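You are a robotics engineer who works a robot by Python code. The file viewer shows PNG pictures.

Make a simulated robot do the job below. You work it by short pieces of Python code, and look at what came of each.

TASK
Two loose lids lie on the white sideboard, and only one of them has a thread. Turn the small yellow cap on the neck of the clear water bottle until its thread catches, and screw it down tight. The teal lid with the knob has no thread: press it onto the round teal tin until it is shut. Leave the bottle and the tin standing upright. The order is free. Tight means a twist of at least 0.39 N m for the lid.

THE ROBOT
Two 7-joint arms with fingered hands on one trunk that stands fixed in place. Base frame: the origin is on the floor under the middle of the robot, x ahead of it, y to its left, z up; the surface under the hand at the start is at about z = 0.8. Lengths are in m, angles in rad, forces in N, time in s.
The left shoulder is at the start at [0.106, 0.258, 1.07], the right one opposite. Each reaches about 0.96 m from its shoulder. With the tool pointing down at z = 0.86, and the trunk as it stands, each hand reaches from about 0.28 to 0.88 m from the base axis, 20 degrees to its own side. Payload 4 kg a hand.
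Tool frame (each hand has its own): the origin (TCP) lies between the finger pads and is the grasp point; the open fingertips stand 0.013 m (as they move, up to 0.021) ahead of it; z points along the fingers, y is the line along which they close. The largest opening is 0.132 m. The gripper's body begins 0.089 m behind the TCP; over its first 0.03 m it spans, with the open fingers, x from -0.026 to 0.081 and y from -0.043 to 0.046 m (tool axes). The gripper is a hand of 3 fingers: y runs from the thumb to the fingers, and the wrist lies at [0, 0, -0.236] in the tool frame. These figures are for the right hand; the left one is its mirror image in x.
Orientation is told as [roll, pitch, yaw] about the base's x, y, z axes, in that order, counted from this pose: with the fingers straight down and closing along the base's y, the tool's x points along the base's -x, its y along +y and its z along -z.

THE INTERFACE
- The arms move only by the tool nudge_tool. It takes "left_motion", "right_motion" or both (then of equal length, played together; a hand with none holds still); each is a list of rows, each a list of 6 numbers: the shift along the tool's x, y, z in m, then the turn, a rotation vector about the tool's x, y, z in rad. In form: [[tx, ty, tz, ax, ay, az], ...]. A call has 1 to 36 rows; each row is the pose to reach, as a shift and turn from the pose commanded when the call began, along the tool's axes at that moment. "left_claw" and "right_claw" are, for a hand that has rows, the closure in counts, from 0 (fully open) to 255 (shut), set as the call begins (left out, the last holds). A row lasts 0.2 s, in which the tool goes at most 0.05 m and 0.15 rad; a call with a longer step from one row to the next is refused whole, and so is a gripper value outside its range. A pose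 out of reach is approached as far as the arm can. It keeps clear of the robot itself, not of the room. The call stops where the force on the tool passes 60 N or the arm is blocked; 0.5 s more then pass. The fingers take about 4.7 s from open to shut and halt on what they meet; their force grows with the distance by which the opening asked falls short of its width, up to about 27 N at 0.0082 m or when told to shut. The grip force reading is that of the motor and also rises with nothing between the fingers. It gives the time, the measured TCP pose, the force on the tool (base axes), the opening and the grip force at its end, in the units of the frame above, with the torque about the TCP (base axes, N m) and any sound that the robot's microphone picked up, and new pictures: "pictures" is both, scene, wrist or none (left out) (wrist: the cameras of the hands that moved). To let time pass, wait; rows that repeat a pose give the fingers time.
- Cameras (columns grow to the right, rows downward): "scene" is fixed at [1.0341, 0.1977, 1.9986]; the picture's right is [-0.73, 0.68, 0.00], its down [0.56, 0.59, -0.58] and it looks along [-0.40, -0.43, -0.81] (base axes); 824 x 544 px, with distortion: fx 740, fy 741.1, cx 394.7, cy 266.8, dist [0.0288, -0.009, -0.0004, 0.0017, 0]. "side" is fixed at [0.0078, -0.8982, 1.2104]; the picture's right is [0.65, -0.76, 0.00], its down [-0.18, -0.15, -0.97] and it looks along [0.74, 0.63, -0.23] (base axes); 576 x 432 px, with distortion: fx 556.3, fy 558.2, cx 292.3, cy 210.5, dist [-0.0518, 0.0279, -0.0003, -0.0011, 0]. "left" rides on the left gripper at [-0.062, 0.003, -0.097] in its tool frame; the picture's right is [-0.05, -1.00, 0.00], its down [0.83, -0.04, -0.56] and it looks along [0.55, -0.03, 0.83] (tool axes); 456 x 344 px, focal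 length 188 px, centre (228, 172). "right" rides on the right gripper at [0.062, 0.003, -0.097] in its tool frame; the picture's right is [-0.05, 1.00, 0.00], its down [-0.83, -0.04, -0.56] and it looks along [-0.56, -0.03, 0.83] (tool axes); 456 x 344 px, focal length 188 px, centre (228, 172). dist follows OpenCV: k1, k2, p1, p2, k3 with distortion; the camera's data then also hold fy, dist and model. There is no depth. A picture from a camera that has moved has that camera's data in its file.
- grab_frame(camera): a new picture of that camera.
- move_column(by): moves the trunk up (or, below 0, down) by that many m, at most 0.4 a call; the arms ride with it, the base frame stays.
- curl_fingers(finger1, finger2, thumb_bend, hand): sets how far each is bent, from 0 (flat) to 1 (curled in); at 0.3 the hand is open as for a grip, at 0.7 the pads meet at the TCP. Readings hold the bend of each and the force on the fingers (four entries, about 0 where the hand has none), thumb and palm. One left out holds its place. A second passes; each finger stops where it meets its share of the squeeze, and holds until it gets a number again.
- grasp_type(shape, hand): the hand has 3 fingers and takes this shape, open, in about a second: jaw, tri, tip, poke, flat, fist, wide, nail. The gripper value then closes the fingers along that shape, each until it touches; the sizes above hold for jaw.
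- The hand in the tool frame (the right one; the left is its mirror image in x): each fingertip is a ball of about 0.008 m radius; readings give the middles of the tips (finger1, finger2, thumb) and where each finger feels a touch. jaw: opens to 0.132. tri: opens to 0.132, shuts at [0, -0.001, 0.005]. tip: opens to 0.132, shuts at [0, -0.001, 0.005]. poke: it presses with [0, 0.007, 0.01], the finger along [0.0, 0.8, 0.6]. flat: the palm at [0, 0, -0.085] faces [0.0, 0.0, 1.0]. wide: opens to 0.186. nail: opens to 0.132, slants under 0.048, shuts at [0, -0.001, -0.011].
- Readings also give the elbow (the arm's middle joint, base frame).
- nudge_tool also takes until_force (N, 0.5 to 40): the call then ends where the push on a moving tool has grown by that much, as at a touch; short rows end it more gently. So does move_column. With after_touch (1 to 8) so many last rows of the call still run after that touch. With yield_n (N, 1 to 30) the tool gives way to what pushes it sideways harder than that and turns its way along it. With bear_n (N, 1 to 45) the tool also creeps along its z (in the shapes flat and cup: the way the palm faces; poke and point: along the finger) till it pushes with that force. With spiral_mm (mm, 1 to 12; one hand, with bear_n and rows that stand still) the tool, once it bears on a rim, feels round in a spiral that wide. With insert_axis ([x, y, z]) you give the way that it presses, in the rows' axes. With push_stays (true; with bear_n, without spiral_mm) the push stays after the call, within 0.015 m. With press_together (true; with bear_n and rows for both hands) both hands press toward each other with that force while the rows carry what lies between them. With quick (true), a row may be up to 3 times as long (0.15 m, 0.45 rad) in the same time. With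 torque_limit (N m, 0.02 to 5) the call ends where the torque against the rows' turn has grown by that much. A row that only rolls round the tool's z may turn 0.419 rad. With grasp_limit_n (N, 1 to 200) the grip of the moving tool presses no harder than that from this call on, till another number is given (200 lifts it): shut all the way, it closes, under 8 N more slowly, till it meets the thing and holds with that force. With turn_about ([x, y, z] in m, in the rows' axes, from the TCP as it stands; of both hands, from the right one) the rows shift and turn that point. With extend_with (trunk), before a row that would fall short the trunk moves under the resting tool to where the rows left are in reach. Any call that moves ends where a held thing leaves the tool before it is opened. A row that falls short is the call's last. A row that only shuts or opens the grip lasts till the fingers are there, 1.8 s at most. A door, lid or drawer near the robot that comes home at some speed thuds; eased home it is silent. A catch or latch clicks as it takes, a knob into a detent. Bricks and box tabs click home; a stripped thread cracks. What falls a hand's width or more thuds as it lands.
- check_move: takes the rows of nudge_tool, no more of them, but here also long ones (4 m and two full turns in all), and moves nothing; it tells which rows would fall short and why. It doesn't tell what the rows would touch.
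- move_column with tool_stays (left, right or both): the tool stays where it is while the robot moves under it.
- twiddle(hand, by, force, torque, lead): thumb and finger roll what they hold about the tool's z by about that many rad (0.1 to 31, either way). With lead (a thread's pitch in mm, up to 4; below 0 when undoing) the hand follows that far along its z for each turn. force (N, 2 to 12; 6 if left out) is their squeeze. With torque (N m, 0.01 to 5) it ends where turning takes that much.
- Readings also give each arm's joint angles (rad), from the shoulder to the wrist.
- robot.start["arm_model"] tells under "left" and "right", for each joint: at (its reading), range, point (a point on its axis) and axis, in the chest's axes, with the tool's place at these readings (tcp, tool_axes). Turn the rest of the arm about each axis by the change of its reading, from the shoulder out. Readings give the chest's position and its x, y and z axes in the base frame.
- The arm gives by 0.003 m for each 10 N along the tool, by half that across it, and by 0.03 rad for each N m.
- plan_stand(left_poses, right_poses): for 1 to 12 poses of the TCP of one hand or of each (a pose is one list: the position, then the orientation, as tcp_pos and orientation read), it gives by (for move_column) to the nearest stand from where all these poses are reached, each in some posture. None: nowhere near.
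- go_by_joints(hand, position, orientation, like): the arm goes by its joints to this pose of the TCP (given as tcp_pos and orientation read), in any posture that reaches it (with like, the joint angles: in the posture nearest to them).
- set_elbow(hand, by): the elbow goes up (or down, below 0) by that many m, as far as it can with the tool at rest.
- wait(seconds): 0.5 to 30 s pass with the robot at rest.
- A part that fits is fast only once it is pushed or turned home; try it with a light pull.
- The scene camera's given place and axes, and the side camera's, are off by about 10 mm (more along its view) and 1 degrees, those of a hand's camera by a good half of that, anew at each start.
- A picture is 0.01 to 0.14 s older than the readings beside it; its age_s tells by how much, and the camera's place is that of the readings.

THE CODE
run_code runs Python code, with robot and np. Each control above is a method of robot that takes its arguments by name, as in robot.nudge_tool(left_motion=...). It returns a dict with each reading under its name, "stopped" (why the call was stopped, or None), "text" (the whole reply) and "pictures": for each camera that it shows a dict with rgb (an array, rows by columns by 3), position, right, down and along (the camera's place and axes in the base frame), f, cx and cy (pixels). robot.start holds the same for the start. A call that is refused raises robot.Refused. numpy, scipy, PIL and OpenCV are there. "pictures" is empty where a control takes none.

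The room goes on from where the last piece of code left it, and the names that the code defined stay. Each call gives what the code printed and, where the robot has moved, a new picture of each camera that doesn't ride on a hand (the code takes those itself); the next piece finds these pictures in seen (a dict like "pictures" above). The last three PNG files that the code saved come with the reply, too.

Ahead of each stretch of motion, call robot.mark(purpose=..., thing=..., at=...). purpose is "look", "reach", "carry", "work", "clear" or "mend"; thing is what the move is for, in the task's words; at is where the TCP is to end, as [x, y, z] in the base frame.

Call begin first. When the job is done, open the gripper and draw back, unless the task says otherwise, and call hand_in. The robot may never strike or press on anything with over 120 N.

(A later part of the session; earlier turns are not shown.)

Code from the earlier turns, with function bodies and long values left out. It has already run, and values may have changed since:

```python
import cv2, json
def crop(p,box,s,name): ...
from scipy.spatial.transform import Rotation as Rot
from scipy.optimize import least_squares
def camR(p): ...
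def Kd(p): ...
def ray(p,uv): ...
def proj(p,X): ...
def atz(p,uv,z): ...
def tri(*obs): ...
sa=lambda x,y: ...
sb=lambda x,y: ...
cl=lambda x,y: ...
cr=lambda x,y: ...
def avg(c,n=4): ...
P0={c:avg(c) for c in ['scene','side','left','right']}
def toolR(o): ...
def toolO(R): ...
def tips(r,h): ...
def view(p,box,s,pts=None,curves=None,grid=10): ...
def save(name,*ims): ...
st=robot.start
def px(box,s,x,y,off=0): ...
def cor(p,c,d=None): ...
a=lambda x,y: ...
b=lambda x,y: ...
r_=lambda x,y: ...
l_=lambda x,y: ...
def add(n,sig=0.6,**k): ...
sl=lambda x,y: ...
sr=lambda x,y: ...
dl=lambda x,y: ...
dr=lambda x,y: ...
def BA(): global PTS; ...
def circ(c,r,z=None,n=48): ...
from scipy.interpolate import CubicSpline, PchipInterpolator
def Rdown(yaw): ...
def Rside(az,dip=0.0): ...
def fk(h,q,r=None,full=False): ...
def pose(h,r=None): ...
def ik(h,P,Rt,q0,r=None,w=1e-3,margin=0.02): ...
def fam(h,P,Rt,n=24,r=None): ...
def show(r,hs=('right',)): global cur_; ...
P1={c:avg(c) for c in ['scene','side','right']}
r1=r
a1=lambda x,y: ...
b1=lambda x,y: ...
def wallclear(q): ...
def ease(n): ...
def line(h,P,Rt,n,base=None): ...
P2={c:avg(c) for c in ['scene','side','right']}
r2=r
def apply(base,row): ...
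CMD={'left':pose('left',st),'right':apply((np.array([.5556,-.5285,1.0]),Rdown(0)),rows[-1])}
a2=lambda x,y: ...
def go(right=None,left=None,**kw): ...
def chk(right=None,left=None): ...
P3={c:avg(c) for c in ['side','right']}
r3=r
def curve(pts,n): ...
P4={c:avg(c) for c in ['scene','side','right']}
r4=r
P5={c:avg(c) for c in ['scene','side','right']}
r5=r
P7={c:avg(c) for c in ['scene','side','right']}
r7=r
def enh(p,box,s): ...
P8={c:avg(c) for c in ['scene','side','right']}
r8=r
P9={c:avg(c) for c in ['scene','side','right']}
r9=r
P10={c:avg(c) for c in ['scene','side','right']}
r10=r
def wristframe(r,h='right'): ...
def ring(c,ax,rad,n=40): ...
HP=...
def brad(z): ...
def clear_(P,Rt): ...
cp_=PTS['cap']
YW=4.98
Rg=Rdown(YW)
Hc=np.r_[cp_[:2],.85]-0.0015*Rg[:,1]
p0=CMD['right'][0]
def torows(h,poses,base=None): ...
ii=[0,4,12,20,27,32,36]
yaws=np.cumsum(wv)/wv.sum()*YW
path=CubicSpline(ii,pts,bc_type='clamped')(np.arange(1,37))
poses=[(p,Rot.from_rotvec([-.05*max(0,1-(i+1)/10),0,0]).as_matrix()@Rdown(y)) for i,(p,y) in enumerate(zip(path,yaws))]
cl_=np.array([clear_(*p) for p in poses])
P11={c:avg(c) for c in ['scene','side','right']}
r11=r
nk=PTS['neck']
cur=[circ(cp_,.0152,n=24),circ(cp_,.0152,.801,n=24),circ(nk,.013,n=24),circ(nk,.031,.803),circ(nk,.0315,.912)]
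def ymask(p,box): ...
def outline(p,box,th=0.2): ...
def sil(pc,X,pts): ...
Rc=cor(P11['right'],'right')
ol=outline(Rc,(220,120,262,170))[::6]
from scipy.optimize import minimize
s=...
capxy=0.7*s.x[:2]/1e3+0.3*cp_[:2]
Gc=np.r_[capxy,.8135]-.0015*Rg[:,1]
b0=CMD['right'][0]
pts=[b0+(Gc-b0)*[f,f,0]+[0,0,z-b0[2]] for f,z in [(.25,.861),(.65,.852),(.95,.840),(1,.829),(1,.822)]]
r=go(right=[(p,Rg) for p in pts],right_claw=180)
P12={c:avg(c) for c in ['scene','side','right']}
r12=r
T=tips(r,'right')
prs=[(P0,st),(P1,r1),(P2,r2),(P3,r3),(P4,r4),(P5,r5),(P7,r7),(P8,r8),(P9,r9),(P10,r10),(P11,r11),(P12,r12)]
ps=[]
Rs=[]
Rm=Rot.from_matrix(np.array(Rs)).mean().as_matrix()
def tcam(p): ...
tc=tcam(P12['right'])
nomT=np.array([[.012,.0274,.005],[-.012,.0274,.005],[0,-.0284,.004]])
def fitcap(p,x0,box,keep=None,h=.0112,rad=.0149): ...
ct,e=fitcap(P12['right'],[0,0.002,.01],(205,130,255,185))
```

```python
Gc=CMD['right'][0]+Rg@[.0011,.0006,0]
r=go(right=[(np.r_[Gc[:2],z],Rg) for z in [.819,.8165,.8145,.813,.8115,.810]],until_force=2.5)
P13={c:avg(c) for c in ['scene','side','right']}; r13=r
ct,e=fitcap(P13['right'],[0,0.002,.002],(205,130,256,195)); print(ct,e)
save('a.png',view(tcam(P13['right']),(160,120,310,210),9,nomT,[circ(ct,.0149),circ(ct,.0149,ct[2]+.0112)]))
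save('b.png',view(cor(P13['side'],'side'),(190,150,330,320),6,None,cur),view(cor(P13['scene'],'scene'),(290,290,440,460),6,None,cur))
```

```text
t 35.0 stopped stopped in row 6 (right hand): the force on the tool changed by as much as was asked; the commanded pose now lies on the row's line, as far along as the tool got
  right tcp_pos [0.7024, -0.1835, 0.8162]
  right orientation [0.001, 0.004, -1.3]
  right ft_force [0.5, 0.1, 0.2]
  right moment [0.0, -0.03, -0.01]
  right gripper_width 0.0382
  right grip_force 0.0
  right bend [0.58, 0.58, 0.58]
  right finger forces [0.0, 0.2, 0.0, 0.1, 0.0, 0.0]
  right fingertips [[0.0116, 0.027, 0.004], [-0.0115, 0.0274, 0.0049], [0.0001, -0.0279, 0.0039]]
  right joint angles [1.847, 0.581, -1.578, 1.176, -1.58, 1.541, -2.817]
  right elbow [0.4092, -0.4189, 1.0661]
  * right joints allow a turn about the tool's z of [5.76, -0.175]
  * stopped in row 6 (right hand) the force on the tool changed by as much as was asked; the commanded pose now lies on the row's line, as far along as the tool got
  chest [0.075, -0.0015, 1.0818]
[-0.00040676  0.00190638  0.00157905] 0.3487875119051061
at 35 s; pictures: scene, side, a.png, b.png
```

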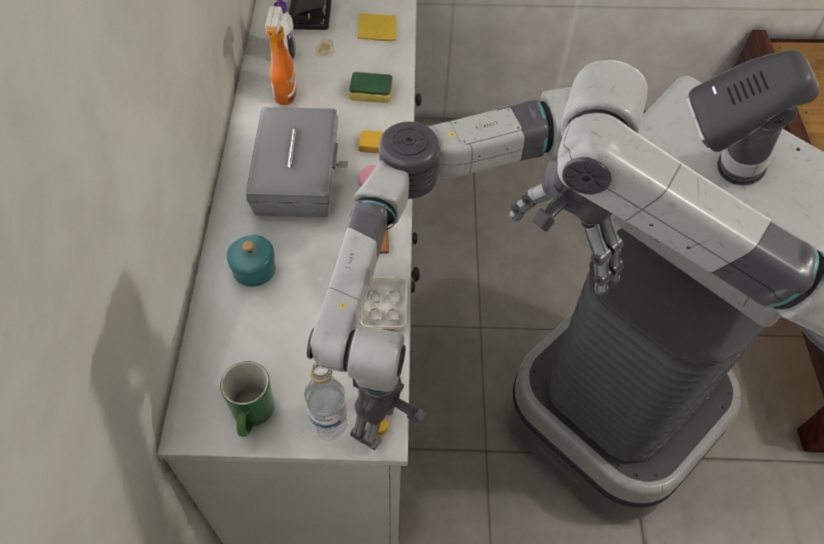

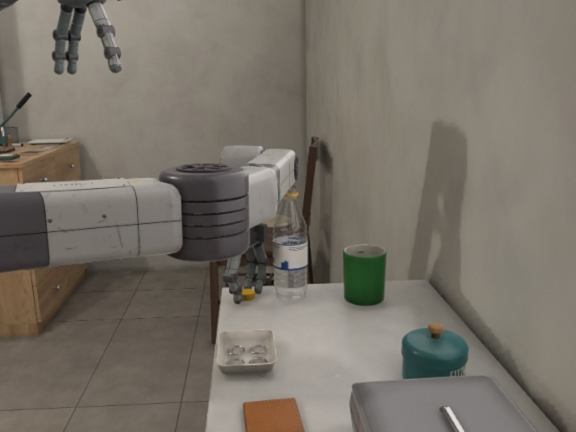

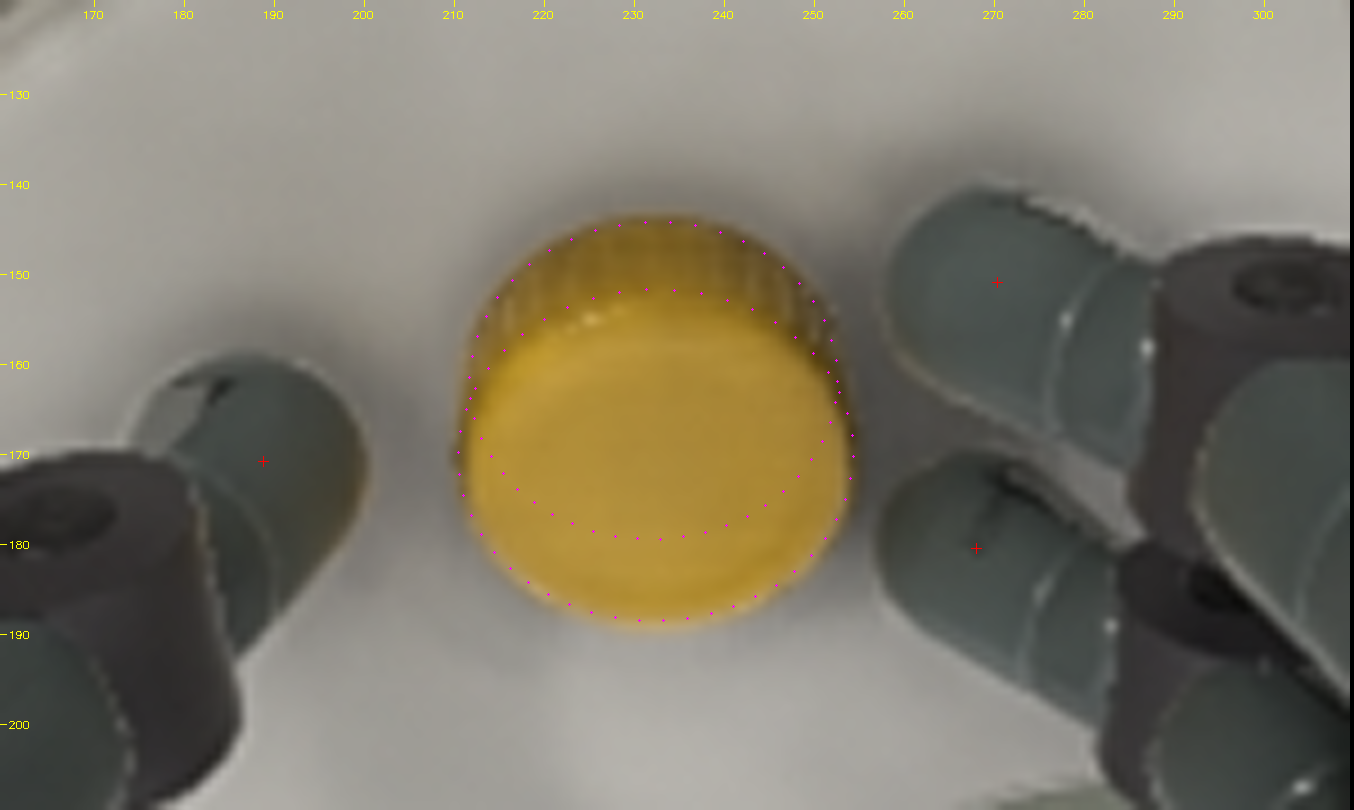

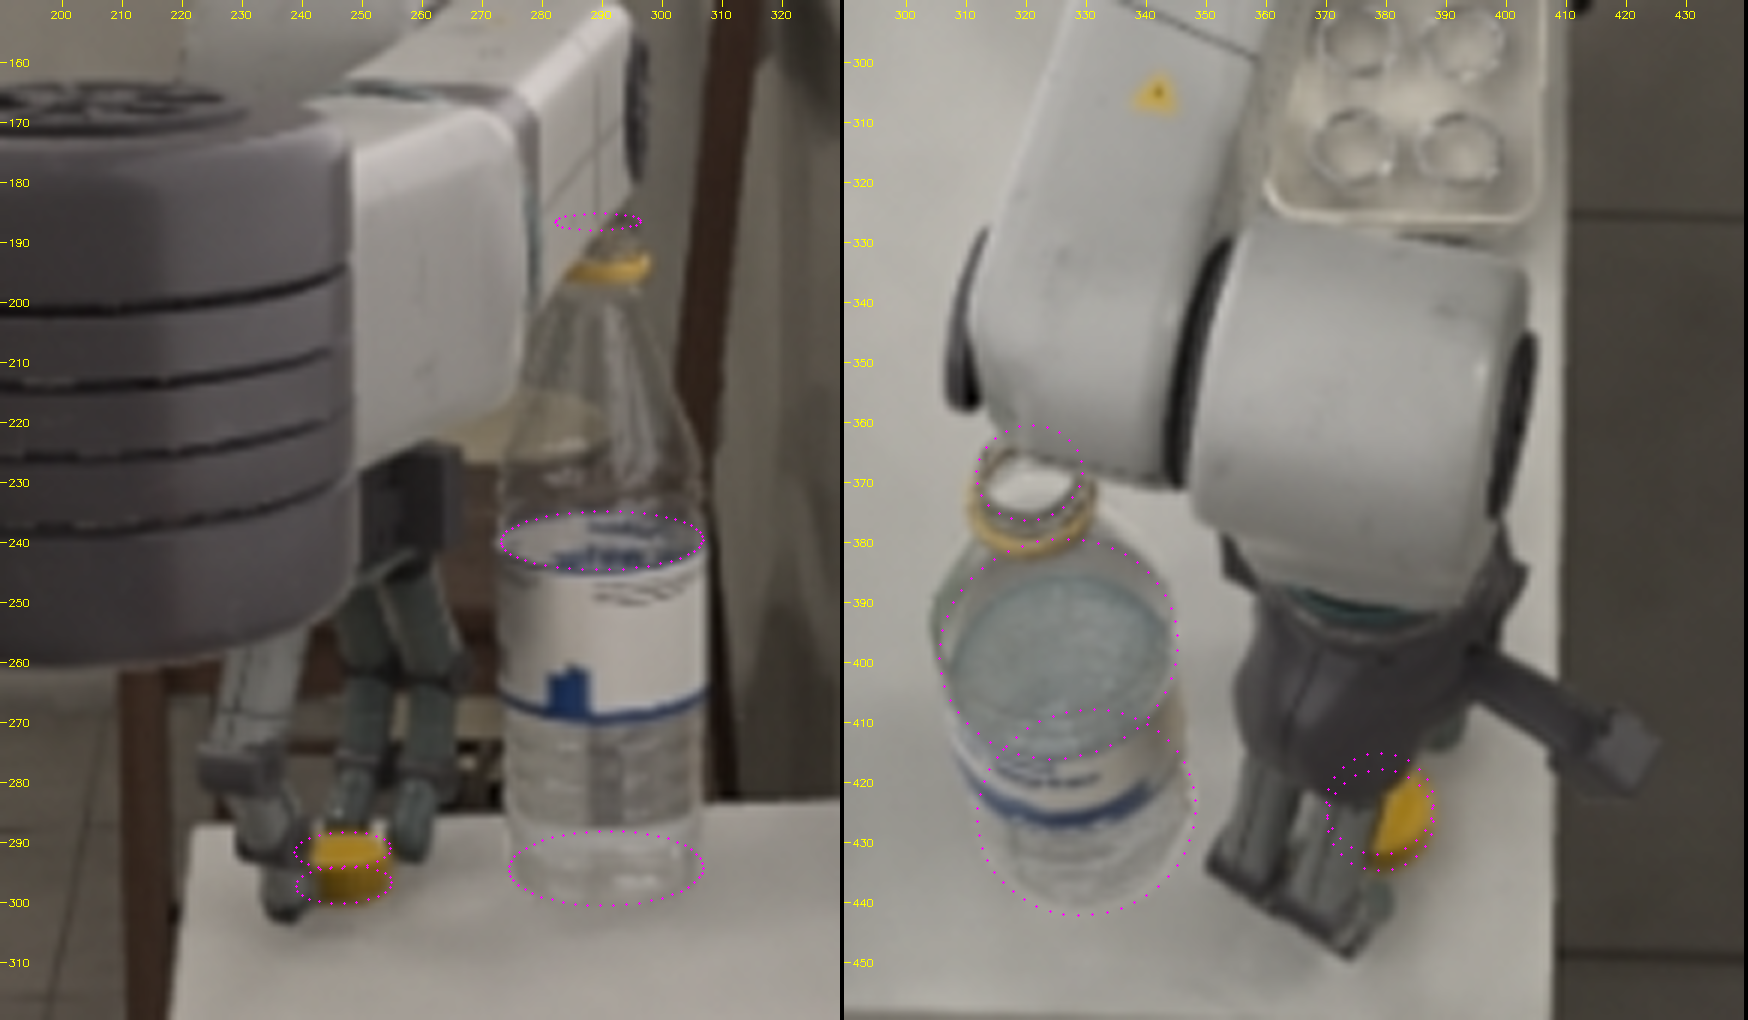

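```python
CMD['right']=(np.r_[Gc[:2],.8155],Rg)
r=go(right=[(np.r_[Gc[:2],.8150],Rg)]*4,right_claw=255,grasp_limit_n=12)
P14={c:avg(c) for c in ['scene','side','right']}; r14=r
save('a.png',view(tcam(P14['right']),(160,120,310,210),9,np.array(r['right_fingertips']),[circ(ct,.0149),circ(ct,.0149,ct[2]+.0112)]))
save('b.png',view(cor(P14['side'],'side'),(215,255,285,315),12,None,cur))
```

```text
t 36.7 stopped None
  right tcp_pos [0.7027, -0.1837, 0.8157]
  right orientation [0.001, 0.004, -1.3]
  right ft_force [1.0, 0.2, 0.8]
  right moment [-0.02, 0.0, 0.01]
  right gripper_width 0.0252
  right grip_force 11.8
  right bend [0.63, 0.63, 0.62]
  right finger forces [5.5, 6.8, 0.0, 0.0, 11.0, 0.0]
  right fingertips [[0.0113, 0.0188, 0.0052], [-0.0124, 0.0201, 0.0055], [0.0001, -0.0191, 0.0038]]
  right joint angles [1.845, 0.581, -1.578, 1.175, -1.58, 1.541, -2.819]
  right elbow [0.4092, -0.4189, 1.0661]
  * left_mean force [-0.26, -0.13, 0.04]
  * right_mean force [0.56, 0.17, 1.18]
  * right_touch [[0.0076, 0.015, 0.0037], [-0.0087, 0.0154, 0.0049], [0.0003, -0.0138, 0.0036]]
  * right joints allow a turn about the tool's z of [5.76, -0.175]
  chest [0.0749, -0.0016, 1.0819]
at 37 s; pictures: scene, side, a.png, b.png
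```

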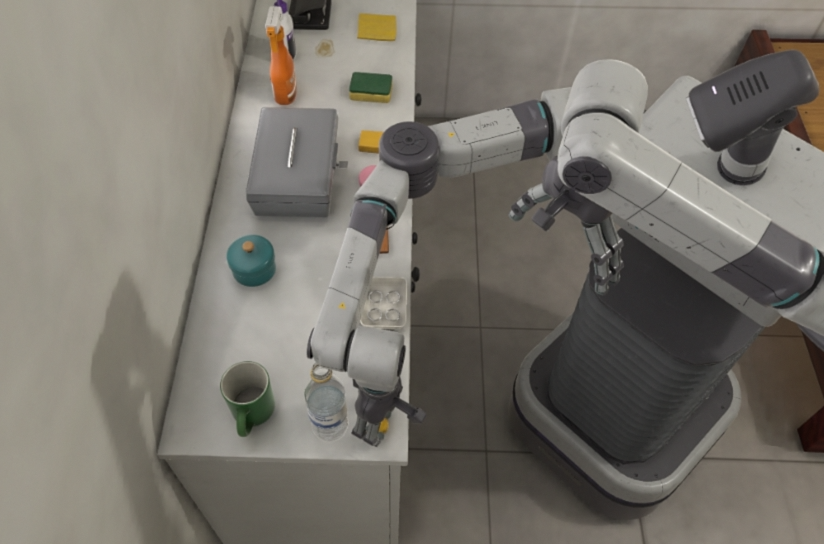

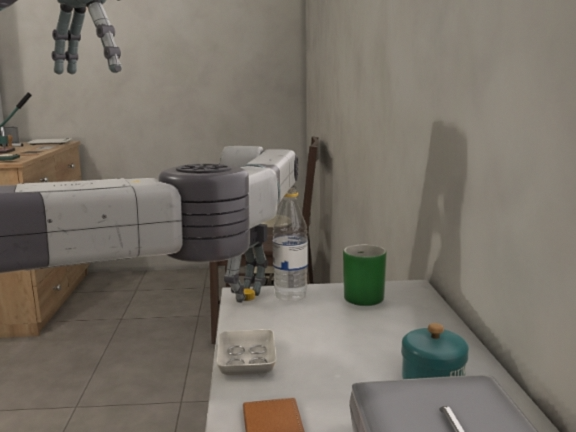

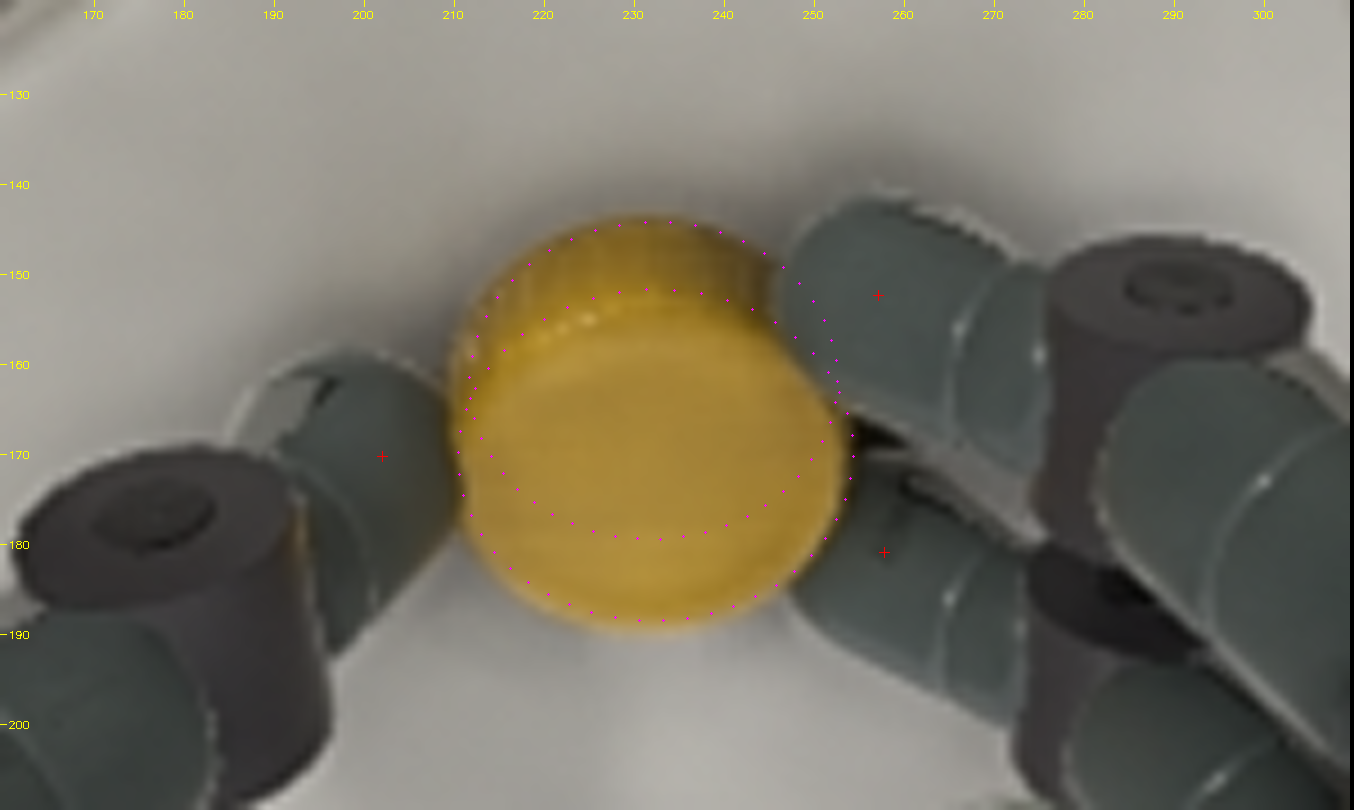

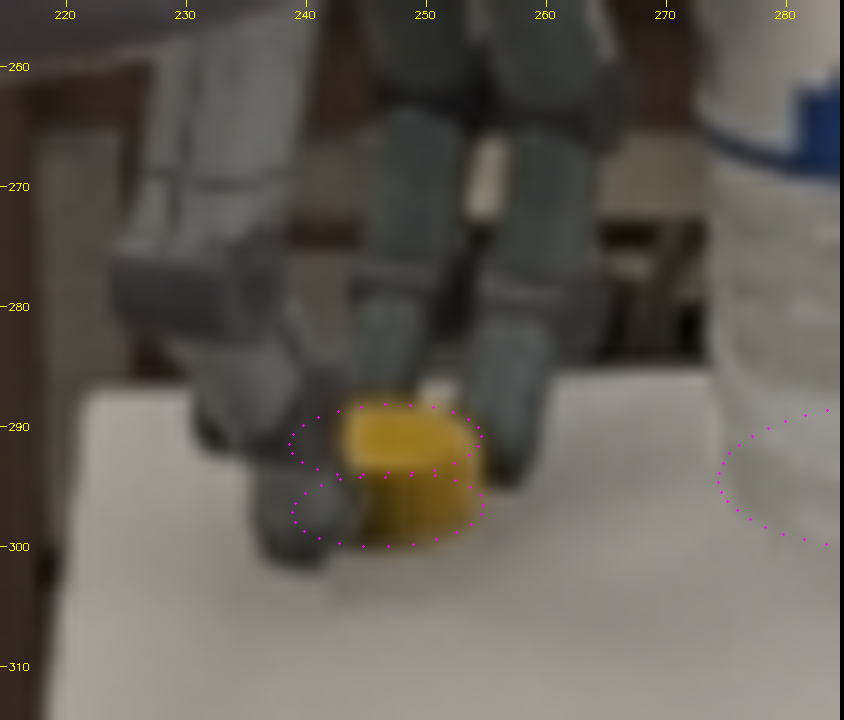

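```python
nk=PTS['neck']+[0,-.0008,0]
YN=4.6; Rn=Rdown(YN); N=22
g0=CMD['right'][0]; Hn=np.r_[nk[:2],1.040]-Rn@[-.0004,.001,0]
pts=np.array([g0,g0+[-.004,.004,.035],g0+[-.004,.004,.15],[g0[0]+.018,g0[1]-.018,1.04],[Hn[0]-.006,Hn[1]+.006,1.049],Hn])
pr=PchipInterpolator([0,3,7,12,17,N],pts)(np.arange(1,N+1))
yw=np.interp(np.arange(1,N+1),[0,6,10,17,N],[YW,YW,4.9,YN,YN])
posR=[(p,Rdown(y)) for p,y in zip(pr,yw)]
print(np.array([clear_(*p) for p in posR])[:,0].round(3))
AZ,DIP=-.85,.17; RL=Rside(AZ,DIP); GL=np.r_[nk[:2],.887]-.003*RL[:,2]
l0,Rl0=CMD['left']
pts=np.array([l0,[.555,-.062,1.09],GL-.15*RL[:,2]+[0,0,.008],GL-.06*RL[:,2],GL])
pl=CubicSpline([0,7,14,18,N],pts,bc_type='clamped')(np.arange(1,N+1))
rv=Rot.from_matrix(Rl0.T@RL).as_rotvec(); w_=np.r_[.4,.8,np.ones(11),.8,.5,.2,np.zeros(6)]; sL=np.cumsum(w_)/w_.sum()
posL=[(p,Rl0@Rot.from_rotvec(rv*s).as_matrix()) for p,s in zip(pl,sL)]
for h,ps_ in (('left',posL),('right',posR)):
    rw=np.vstack([np.zeros(6),torows(h,ps_,CMD[h])]); dd=np.diff(rw,axis=0); print(h,np.linalg.norm(dd[:,:3],axis=1).max(),np.linalg.norm(dd[:,3:],axis=1).max())
HL=np.vstack([HP*[-1,1,1],[[x,y,z] for x in(-.026,.026) for y in(-.084,.082) for z in(.013,-.04)],[[0,0,-.236],[0,0,-.18]]])
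print([round(float(np.linalg.norm((a_[0]+HL@a_[1].T)[:,None]-(b_[0]+np.vstack([HP,[[0,0,-.18],[0,0,-.236]]])@b_[1].T)[None],axis=2).min()),3) for a_,b_ in zip(posL,posR)])
print(((pl-GL)@RL)[-9:].round(3))
chk(right=posR,left=posL)
```

```text
[0.015 0.017 0.02  0.02  0.02  0.021 0.025 0.028 0.028 0.021 0.014 0.015
 0.017 0.019 0.022 0.026 0.028 0.029 0.029 0.029 0.028 0.026]
left 0.03403072803640837 0.11690802603649467
right 0.03320007946252468 0.04285714285714348
[0.248, 0.233, 0.213, 0.19, 0.168, 0.123, 0.097, 0.084, 0.07, 0.073, 0.086, 0.096, 0.107, 0.117, 0.124, 0.127, 0.114, 0.097, 0.081, 0.069, 0.061, 0.056]
[[-0.008  0.    -0.151]
 [-0.002  0.001 -0.128]
 [ 0.001  0.001 -0.105]
 [ 0.001  0.    -0.083]
 [-0.    -0.    -0.06 ]
 [-0.    -0.    -0.038]
 [-0.    -0.    -0.019]
 [-0.    -0.    -0.005]
 [ 0.     0.    -0.   ]]
every row is in reach
left fingertips at the last pose, as now bent (base frame): [[0.821, -0.195, 0.9], [0.818, -0.192, 0.876], [0.707, -0.291, 0.888]]
right fingertips at the last pose, as now bent (base frame): [[0.783, -0.232, 1.034], [0.781, -0.256, 1.034], [0.743, -0.24, 1.035]]
at 37 s; pictures: scene, side
```

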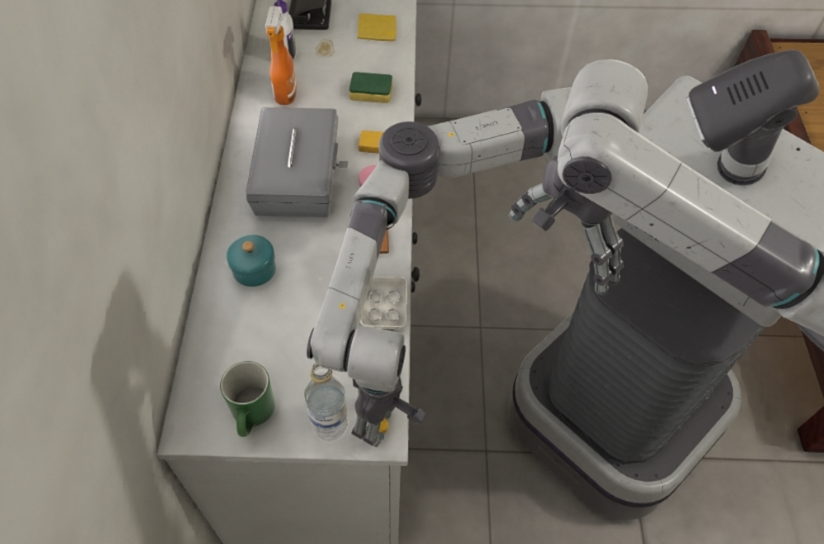

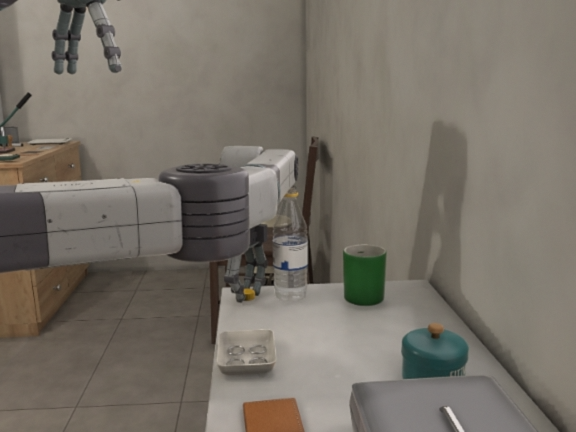

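```python
pts=np.array([g0,g0+[-.004,.004,.035],g0+[-.004,.004,.155],[g0[0]+.012,g0[1]-.012,1.04],[Hn[0]-.008,Hn[1]+.008,1.049],Hn])
pr=PchipInterpolator([0,3,7,12,17,N],pts)(np.arange(1,N+1))
posR=[(p,Rdown(y)) for p,y in zip(pr,yw)]
robot.mark(purpose='carry',thing='small yellow cap to the neck of the clear water bottle',at=[float(Hn[0]),float(Hn[1]),1.02])
r=go(right=posR,left=posL,left_claw=70)
P15={c:avg(c) for c in ['scene','side','right','left']}; r15=r
cur=[circ(nk,.0128,n=24),circ(nk,.0152,1.0,n=24),circ(nk,.031,.803),circ(nk,.0315,.912)]
TLf=tips(r,'left')
save('a.png',view(cor(P15['right'],'right'),(160,90,310,210),6,None,cur),view(cor(P15['left'],'left'),(80,30,380,300),3,TLf,cur,grid=20))
save('b.png',view(cor(P15['side'],'side'),(220,140,340,310),6,TLf,cur),view(cor(P15['scene'],'scene'),(260,300,410,470),6,TLf,cur))
```

```text
t 42.4 stopped None
  right tcp_pos [0.7632, -0.2424, 1.0401]
  right orientation [0.002, 0.0, -1.682]
  right ft_force [-0.2, 0.7, 0.3]
  right moment [0.01, 0.02, 0.0]
  right gripper_width 0.0252
  right grip_force 12.2
  right bend [0.63, 0.63, 0.62]
  right finger forces [5.5, 6.0, 0.1, 0.0, 10.9, 0.1]
  right fingertips [[0.0113, 0.0188, 0.0052], [-0.0124, 0.0201, 0.0055], [0.0001, -0.0191, 0.0038]]
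  right joint angles [2.155, 0.386, -1.513, 0.616, -1.553, 1.878, -2.791]
  right elbow [0.4175, -0.3572, 1.1657]
  left tcp_pos [0.7606, -0.2385, 0.8896]
  left orientation [0.005, -1.401, -0.856]
  left ft_force [0.5, -0.9, 0.6]
  left moment [-0.03, 0.0, 0.01]
  left gripper_width 0.0932
  left grip_force 0.3
  left bend [0.41, 0.41, 0.42]
  left finger forces [0.0, 0.0, 0.0, 0.0, 0.0, 0.0]
  left fingertips [[-0.0122, 0.0555, 0.0052], [0.0113, 0.0562, 0.0056], [0.0003, -0.0573, 0.0042]]
  left joint angles [1.504, 0.127, -1.3, 1.225, -2.634, 0.304, -0.918]
  left elbow [0.4284, 0.2722, 0.9595]
  * right_touch [[0.0072, 0.0151, 0.0037], [-0.0084, 0.0148, 0.0036], [0.0003, -0.0135, 0.0037]]
  * left joints allow a turn about the tool's z of [2.618, -2.618]
  * right joints allow a turn about the tool's z of [5.76, -0.175]
  chest [0.0752, -0.0018, 1.0809]
at 42 s; pictures: scene, side, a.png, b.png
```

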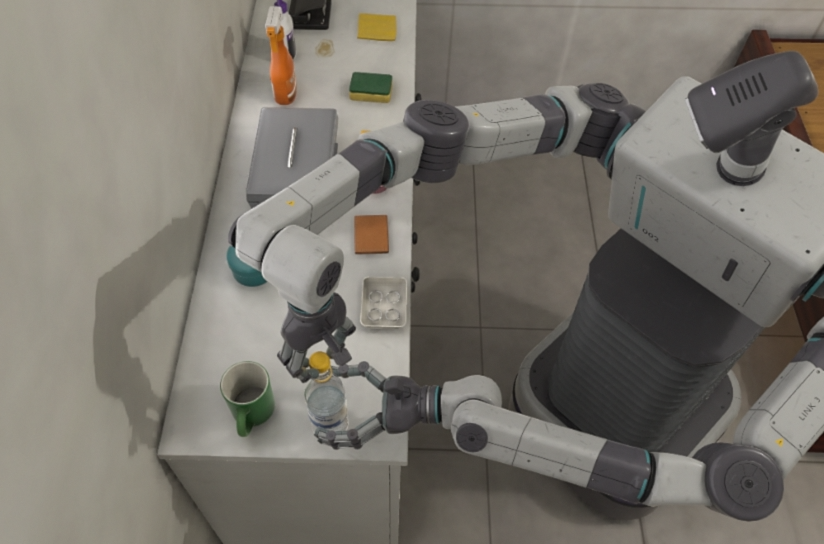

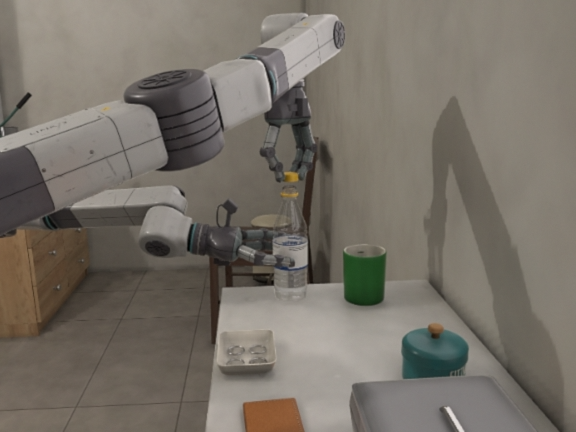

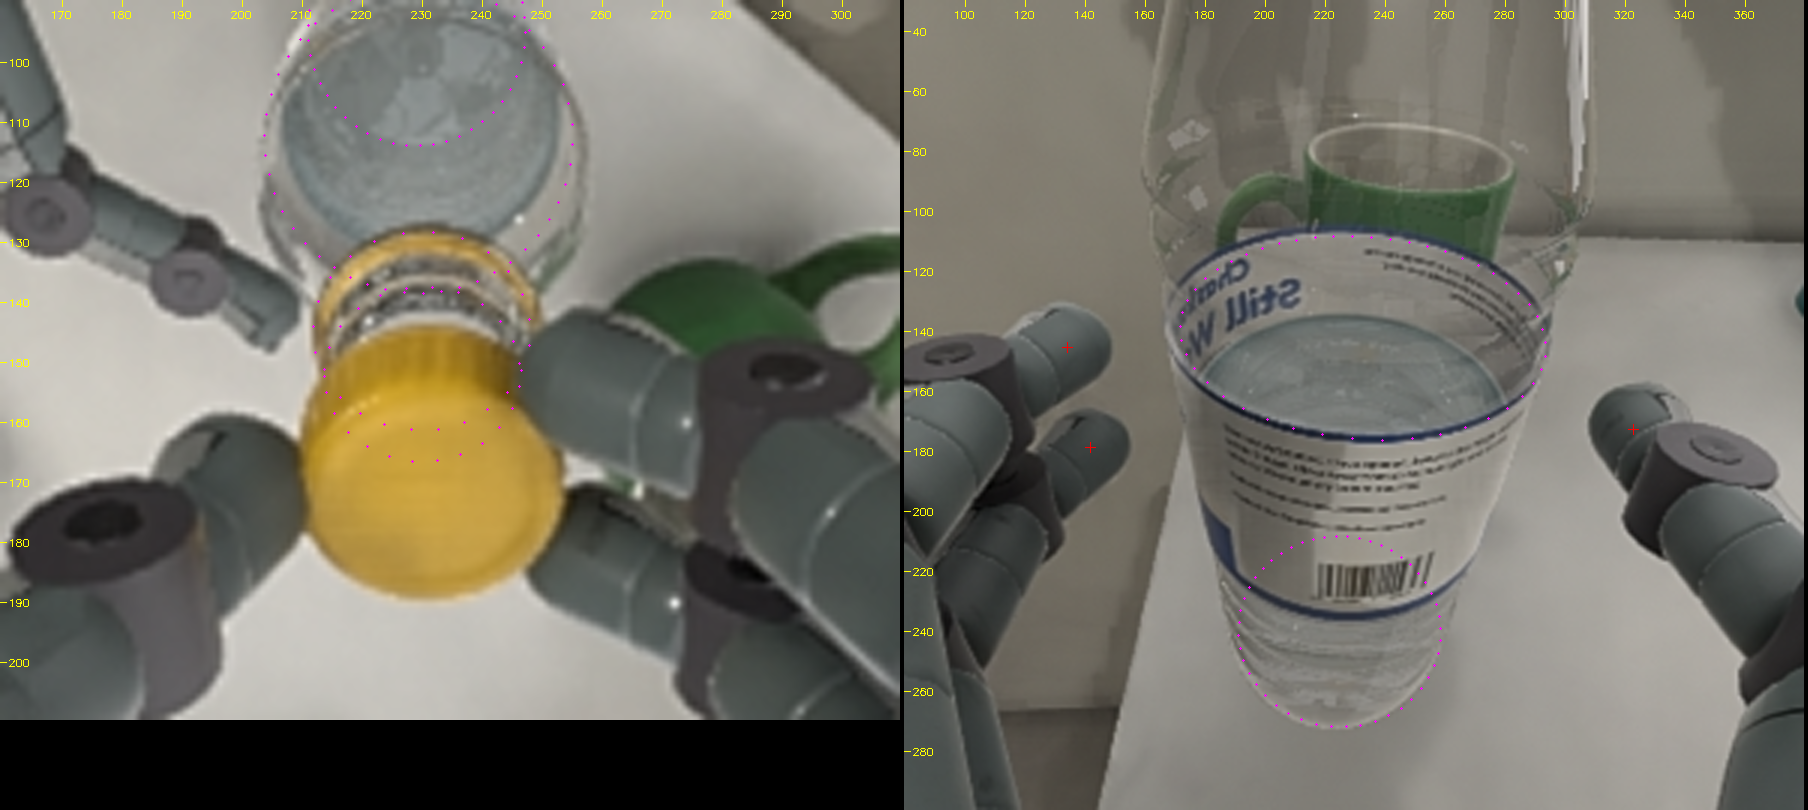

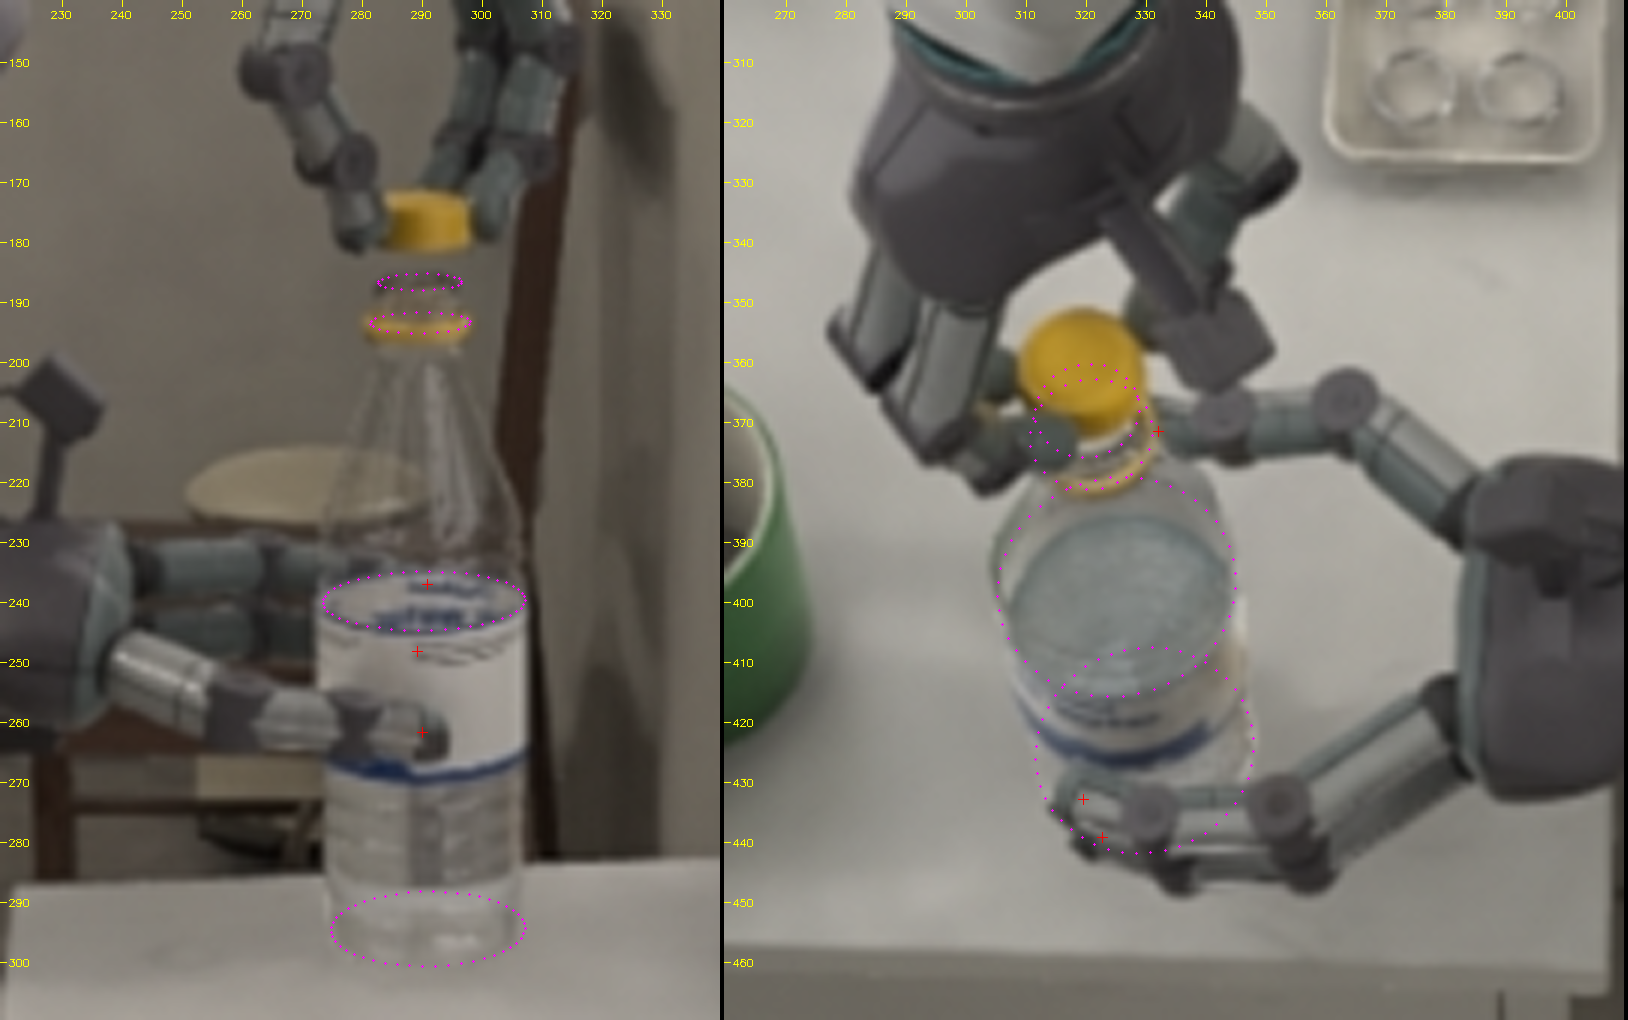

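```python
robot.mark(purpose='reach',thing='clear water bottle (hold it with the left hand)',at=[float(v) for v in GL])
r=go(left=[(GL+.001*RL[:,2],RL)]*7,left_claw=255,grasp_limit_n=16)
P16={c:avg(c) for c in ['scene','side','right','left']}; r16=r; TLf=tips(r,'left'); print(r['right_grip_force'])
save('a.png',view(cor(P16['right'],'right'),(190,110,280,200),10,None,cur),view(cor(P16['left'],'left'),(80,30,380,300),3,TLf,cur,grid=20))
save('b.png',view(cor(P16['side'],'side'),(260,155,320,215),14,None,cur),view(cor(P16['scene'],'scene'),(290,335,350,395),14,None,cur))
```

```text
t 44.3 stopped None
  left tcp_pos [0.7607, -0.2384, 0.8872]
  left orientation [0.005, -1.401, -0.856]
  left ft_force [0.2, 0.4, 0.1]
  left moment [0.0, -0.01, 0.02]
  left gripper_width 0.0607
  left grip_force 0.2
  left bend [0.51, 0.51, 0.52]
  left finger forces [0.4, 0.3, 0.0, 0.0, 0.4, 0.0]
  left fingertips [[-0.0122, 0.0386, 0.005], [0.0125, 0.0395, 0.0053], [-0.0003, -0.0379, 0.0039]]
  left joint angles [1.504, 0.124, -1.3, 1.22, -2.634, 0.302, -0.92]
  left elbow [0.4283, 0.2712, 0.9581]
  * left_mean force [0.31, 0.31, 0.07]
  * left_touch [[-0.0105, 0.0318, 0.0054], None, [0.0003, -0.0304, 0.005]]
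  * right_mean force [0.01, 0.1, -0.22]
  * right_touch [[0.0079, 0.0157, 0.0046], [-0.0077, 0.015, 0.0034], [0.0004, -0.014, 0.003]]
  * left joints allow a turn about the tool's z of [2.618, -2.618]
  chest [0.0753, -0.0017, 1.0809]
11.7
at 44 s; pictures: scene, side, a.png, b.png
```

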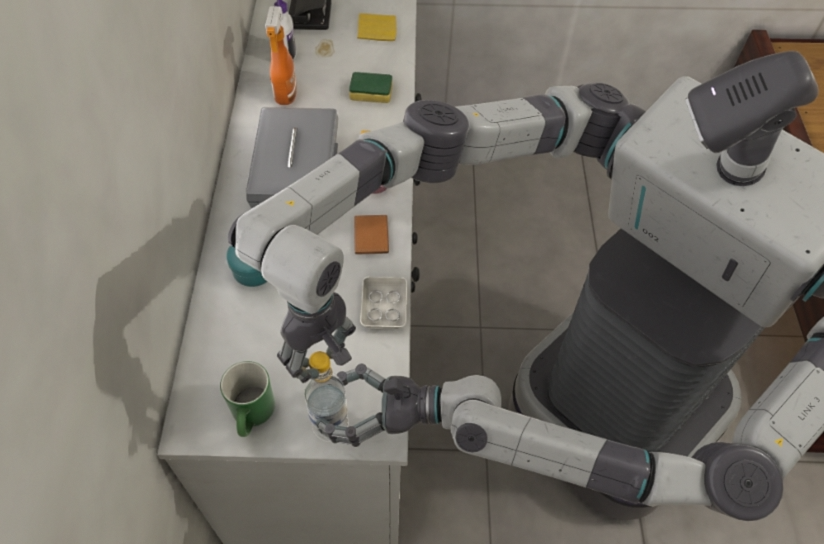

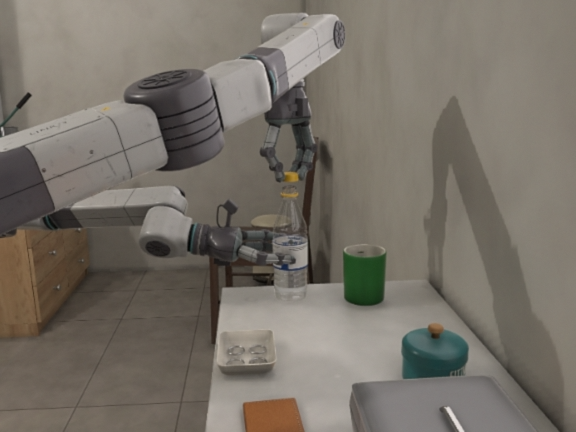

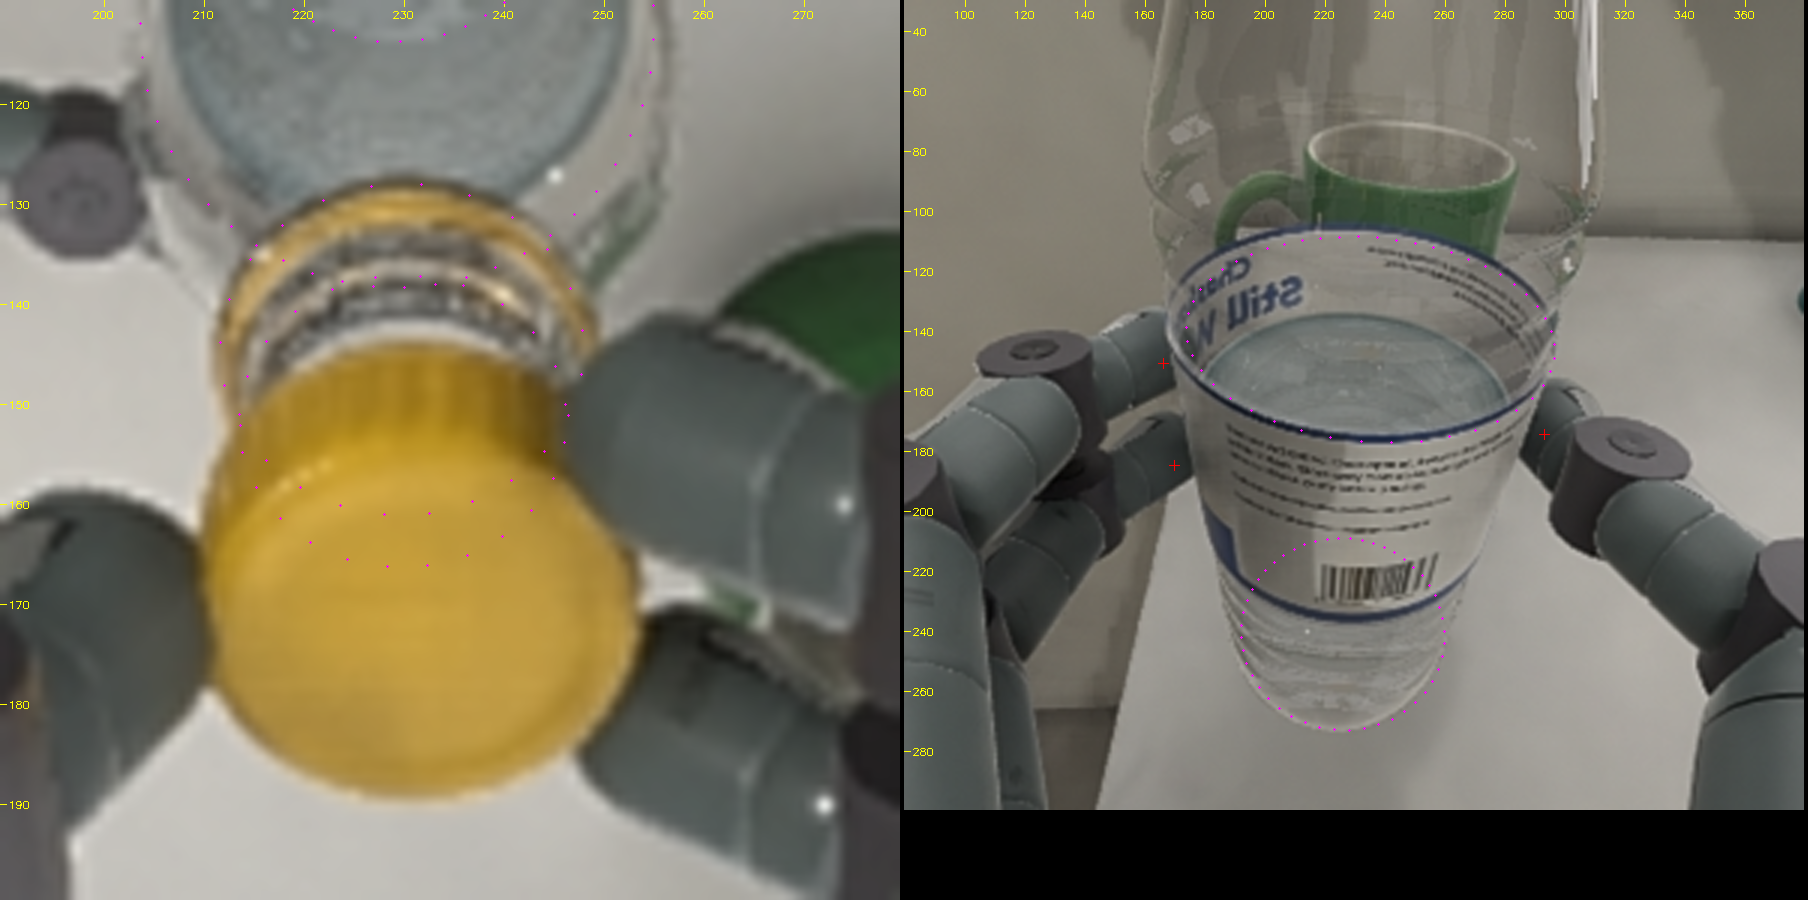

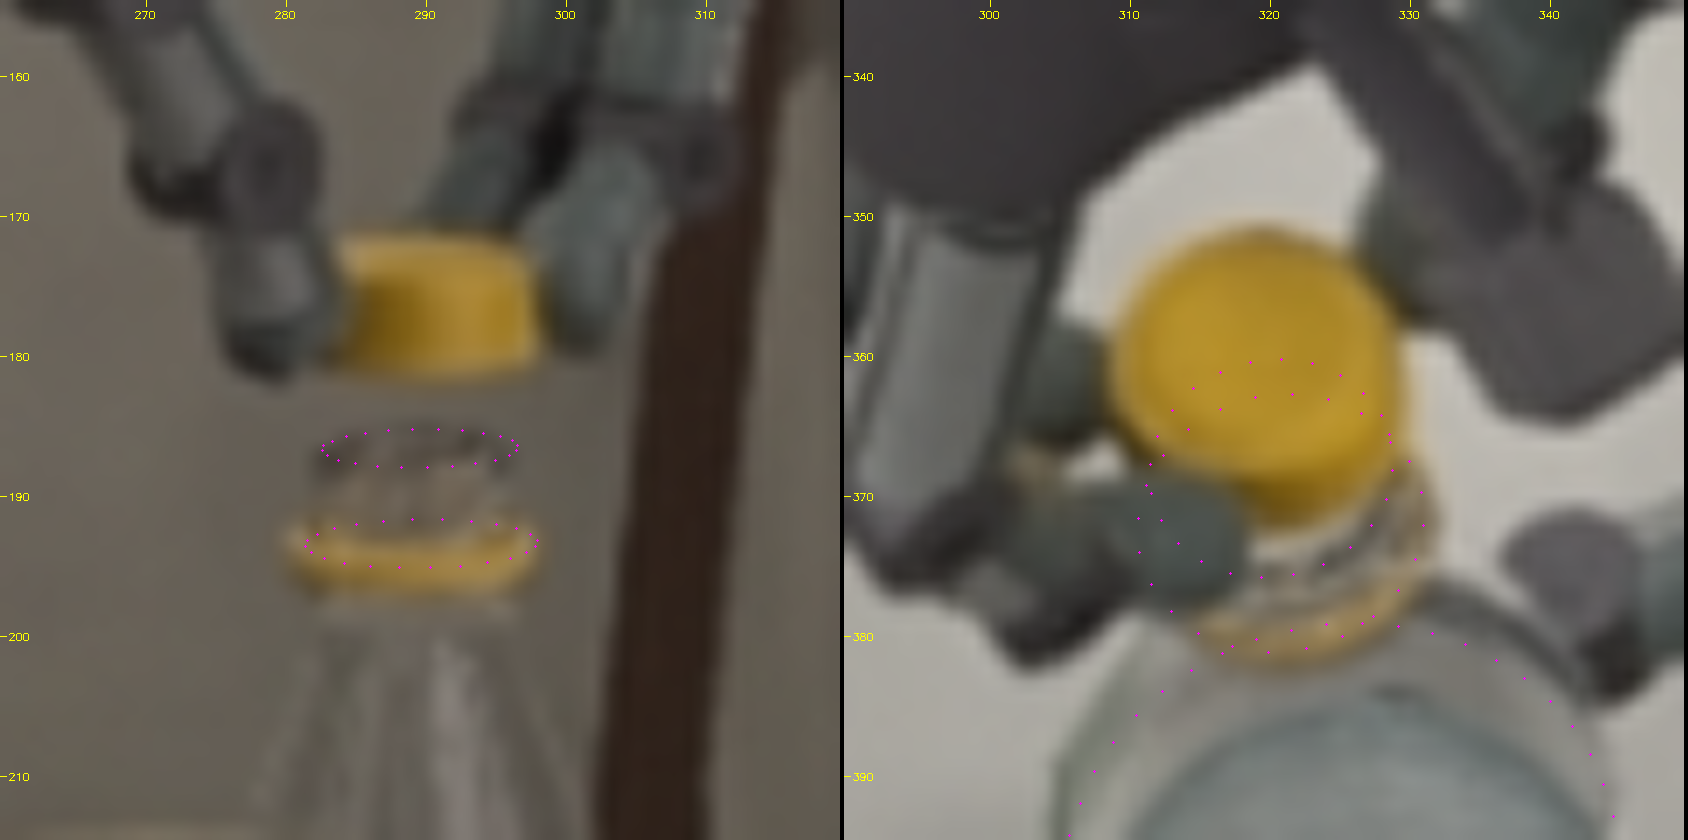

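```python
P16={c:avg(c,6) for c in ['scene','side','right']}
cams={c:cor(P16[c],c) for c in P16}
def cyl(c,rad,h,tilt=(0,0),bev=0.):
    X=np.vstack([circ([0,0,-h/2],rad),circ([0,0,h/2-bev],rad),circ([0,0,h/2],rad-bev)])
    return Rot.from_rotvec([tilt[0],tilt[1],0]).apply(X)+c
ws=lambda x,y:px((190,110),10,x,y); ds=lambda x,y:px((260,155),14,x,y); ss=lambda x,y:px((290,335),14,x,y,844)
olc={}
o=outline(P16['right'],(205,143,257,195),.15)[::6]; olc['right']=o[((o[:,1]>178)&(o[:,0]<246))|((o[:,1]<150)&(o[:,0]>218)&(o[:,0]<242))|((o[:,1]>155)&(o[:,1]<163)&(o[:,0]<220))|((o[:,1]>166)&(o[:,0]>250))]
o=outline(P16['side'],(278,168,302,184),.19)[::3]; olc['side']=o[o[:,0]>286]
o=outline(P16['scene'],(305,346,333,374),.19)[::3]; olc['scene']=o[(o[:,1]<365)|((o[:,0]>319.5)&(o[:,0]<325))]
f=lambda x:sum(np.sum(sil(cams[c],cyl(x[:3]/1e3,x[3]/1e3,x[4]/1e3,x[5:7]/100,.001),olc[c])**2) for c in olc)
s=minimize(f,np.r_[nk[:2]*1e3,1032,14.9,12,0,0],method='Powell',options=dict(xtol=1e-3,ftol=1e-6)); capfit=s.x; print('cap',s.x.round(2),np.sqrt(s.fun/sum(map(len,olc.values()))))
olr={'right':np.array([ws(*p) for p in [(408,178),(330,193),(270,238),(228,298),(214,360),(222,410),(490,197),(550,245),(587,300),(599,340)]]),
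 'side':np.array([ds(*p) for p in [(285,542),(540,540),(412,600),(340,594),(490,592)]]),
 'scene':np.array([ss(*p) for p in [(1440,520),(1430,475),(1420,590),(1360,652),(1285,673),(1225,661)]])}
f=lambda x:sum(np.sum(sil(cams[c],cyl(x[:3]/1e3,x[3]/1e3,.003),olr[c])**2) for c in olr)
s=minimize(f,np.r_[nk[:2]*1e3,999,16],method='Powell',options=dict(xtol=1e-3,ftol=1e-6)); ringfit=s.x; print('ring',s.x.round(2),np.sqrt(s.fun/21))
cv=[cyl(capfit[:3]/1e3,capfit[3]/1e3,capfit[4]/1e3,capfit[5:7]/100,.001),cyl(ringfit[:3]/1e3,ringfit[3]/1e3,.003)]
save('a.png',view(cams['right'],(200,120,265,195),10,None,cv),view(cams['side'],(270,160,310,210),14,None,cv),view(cams['scene'],(300,340,340,390),14,None,cv))
```

```text
cap [ 764.85 -244.22 1032.09   15.27   12.     -1.67   -3.36] 0.7900156940120934
ring [ 764.24 -244.21  998.05   16.21] 0.6317486984069958
at 44 s; pictures: a.png
```

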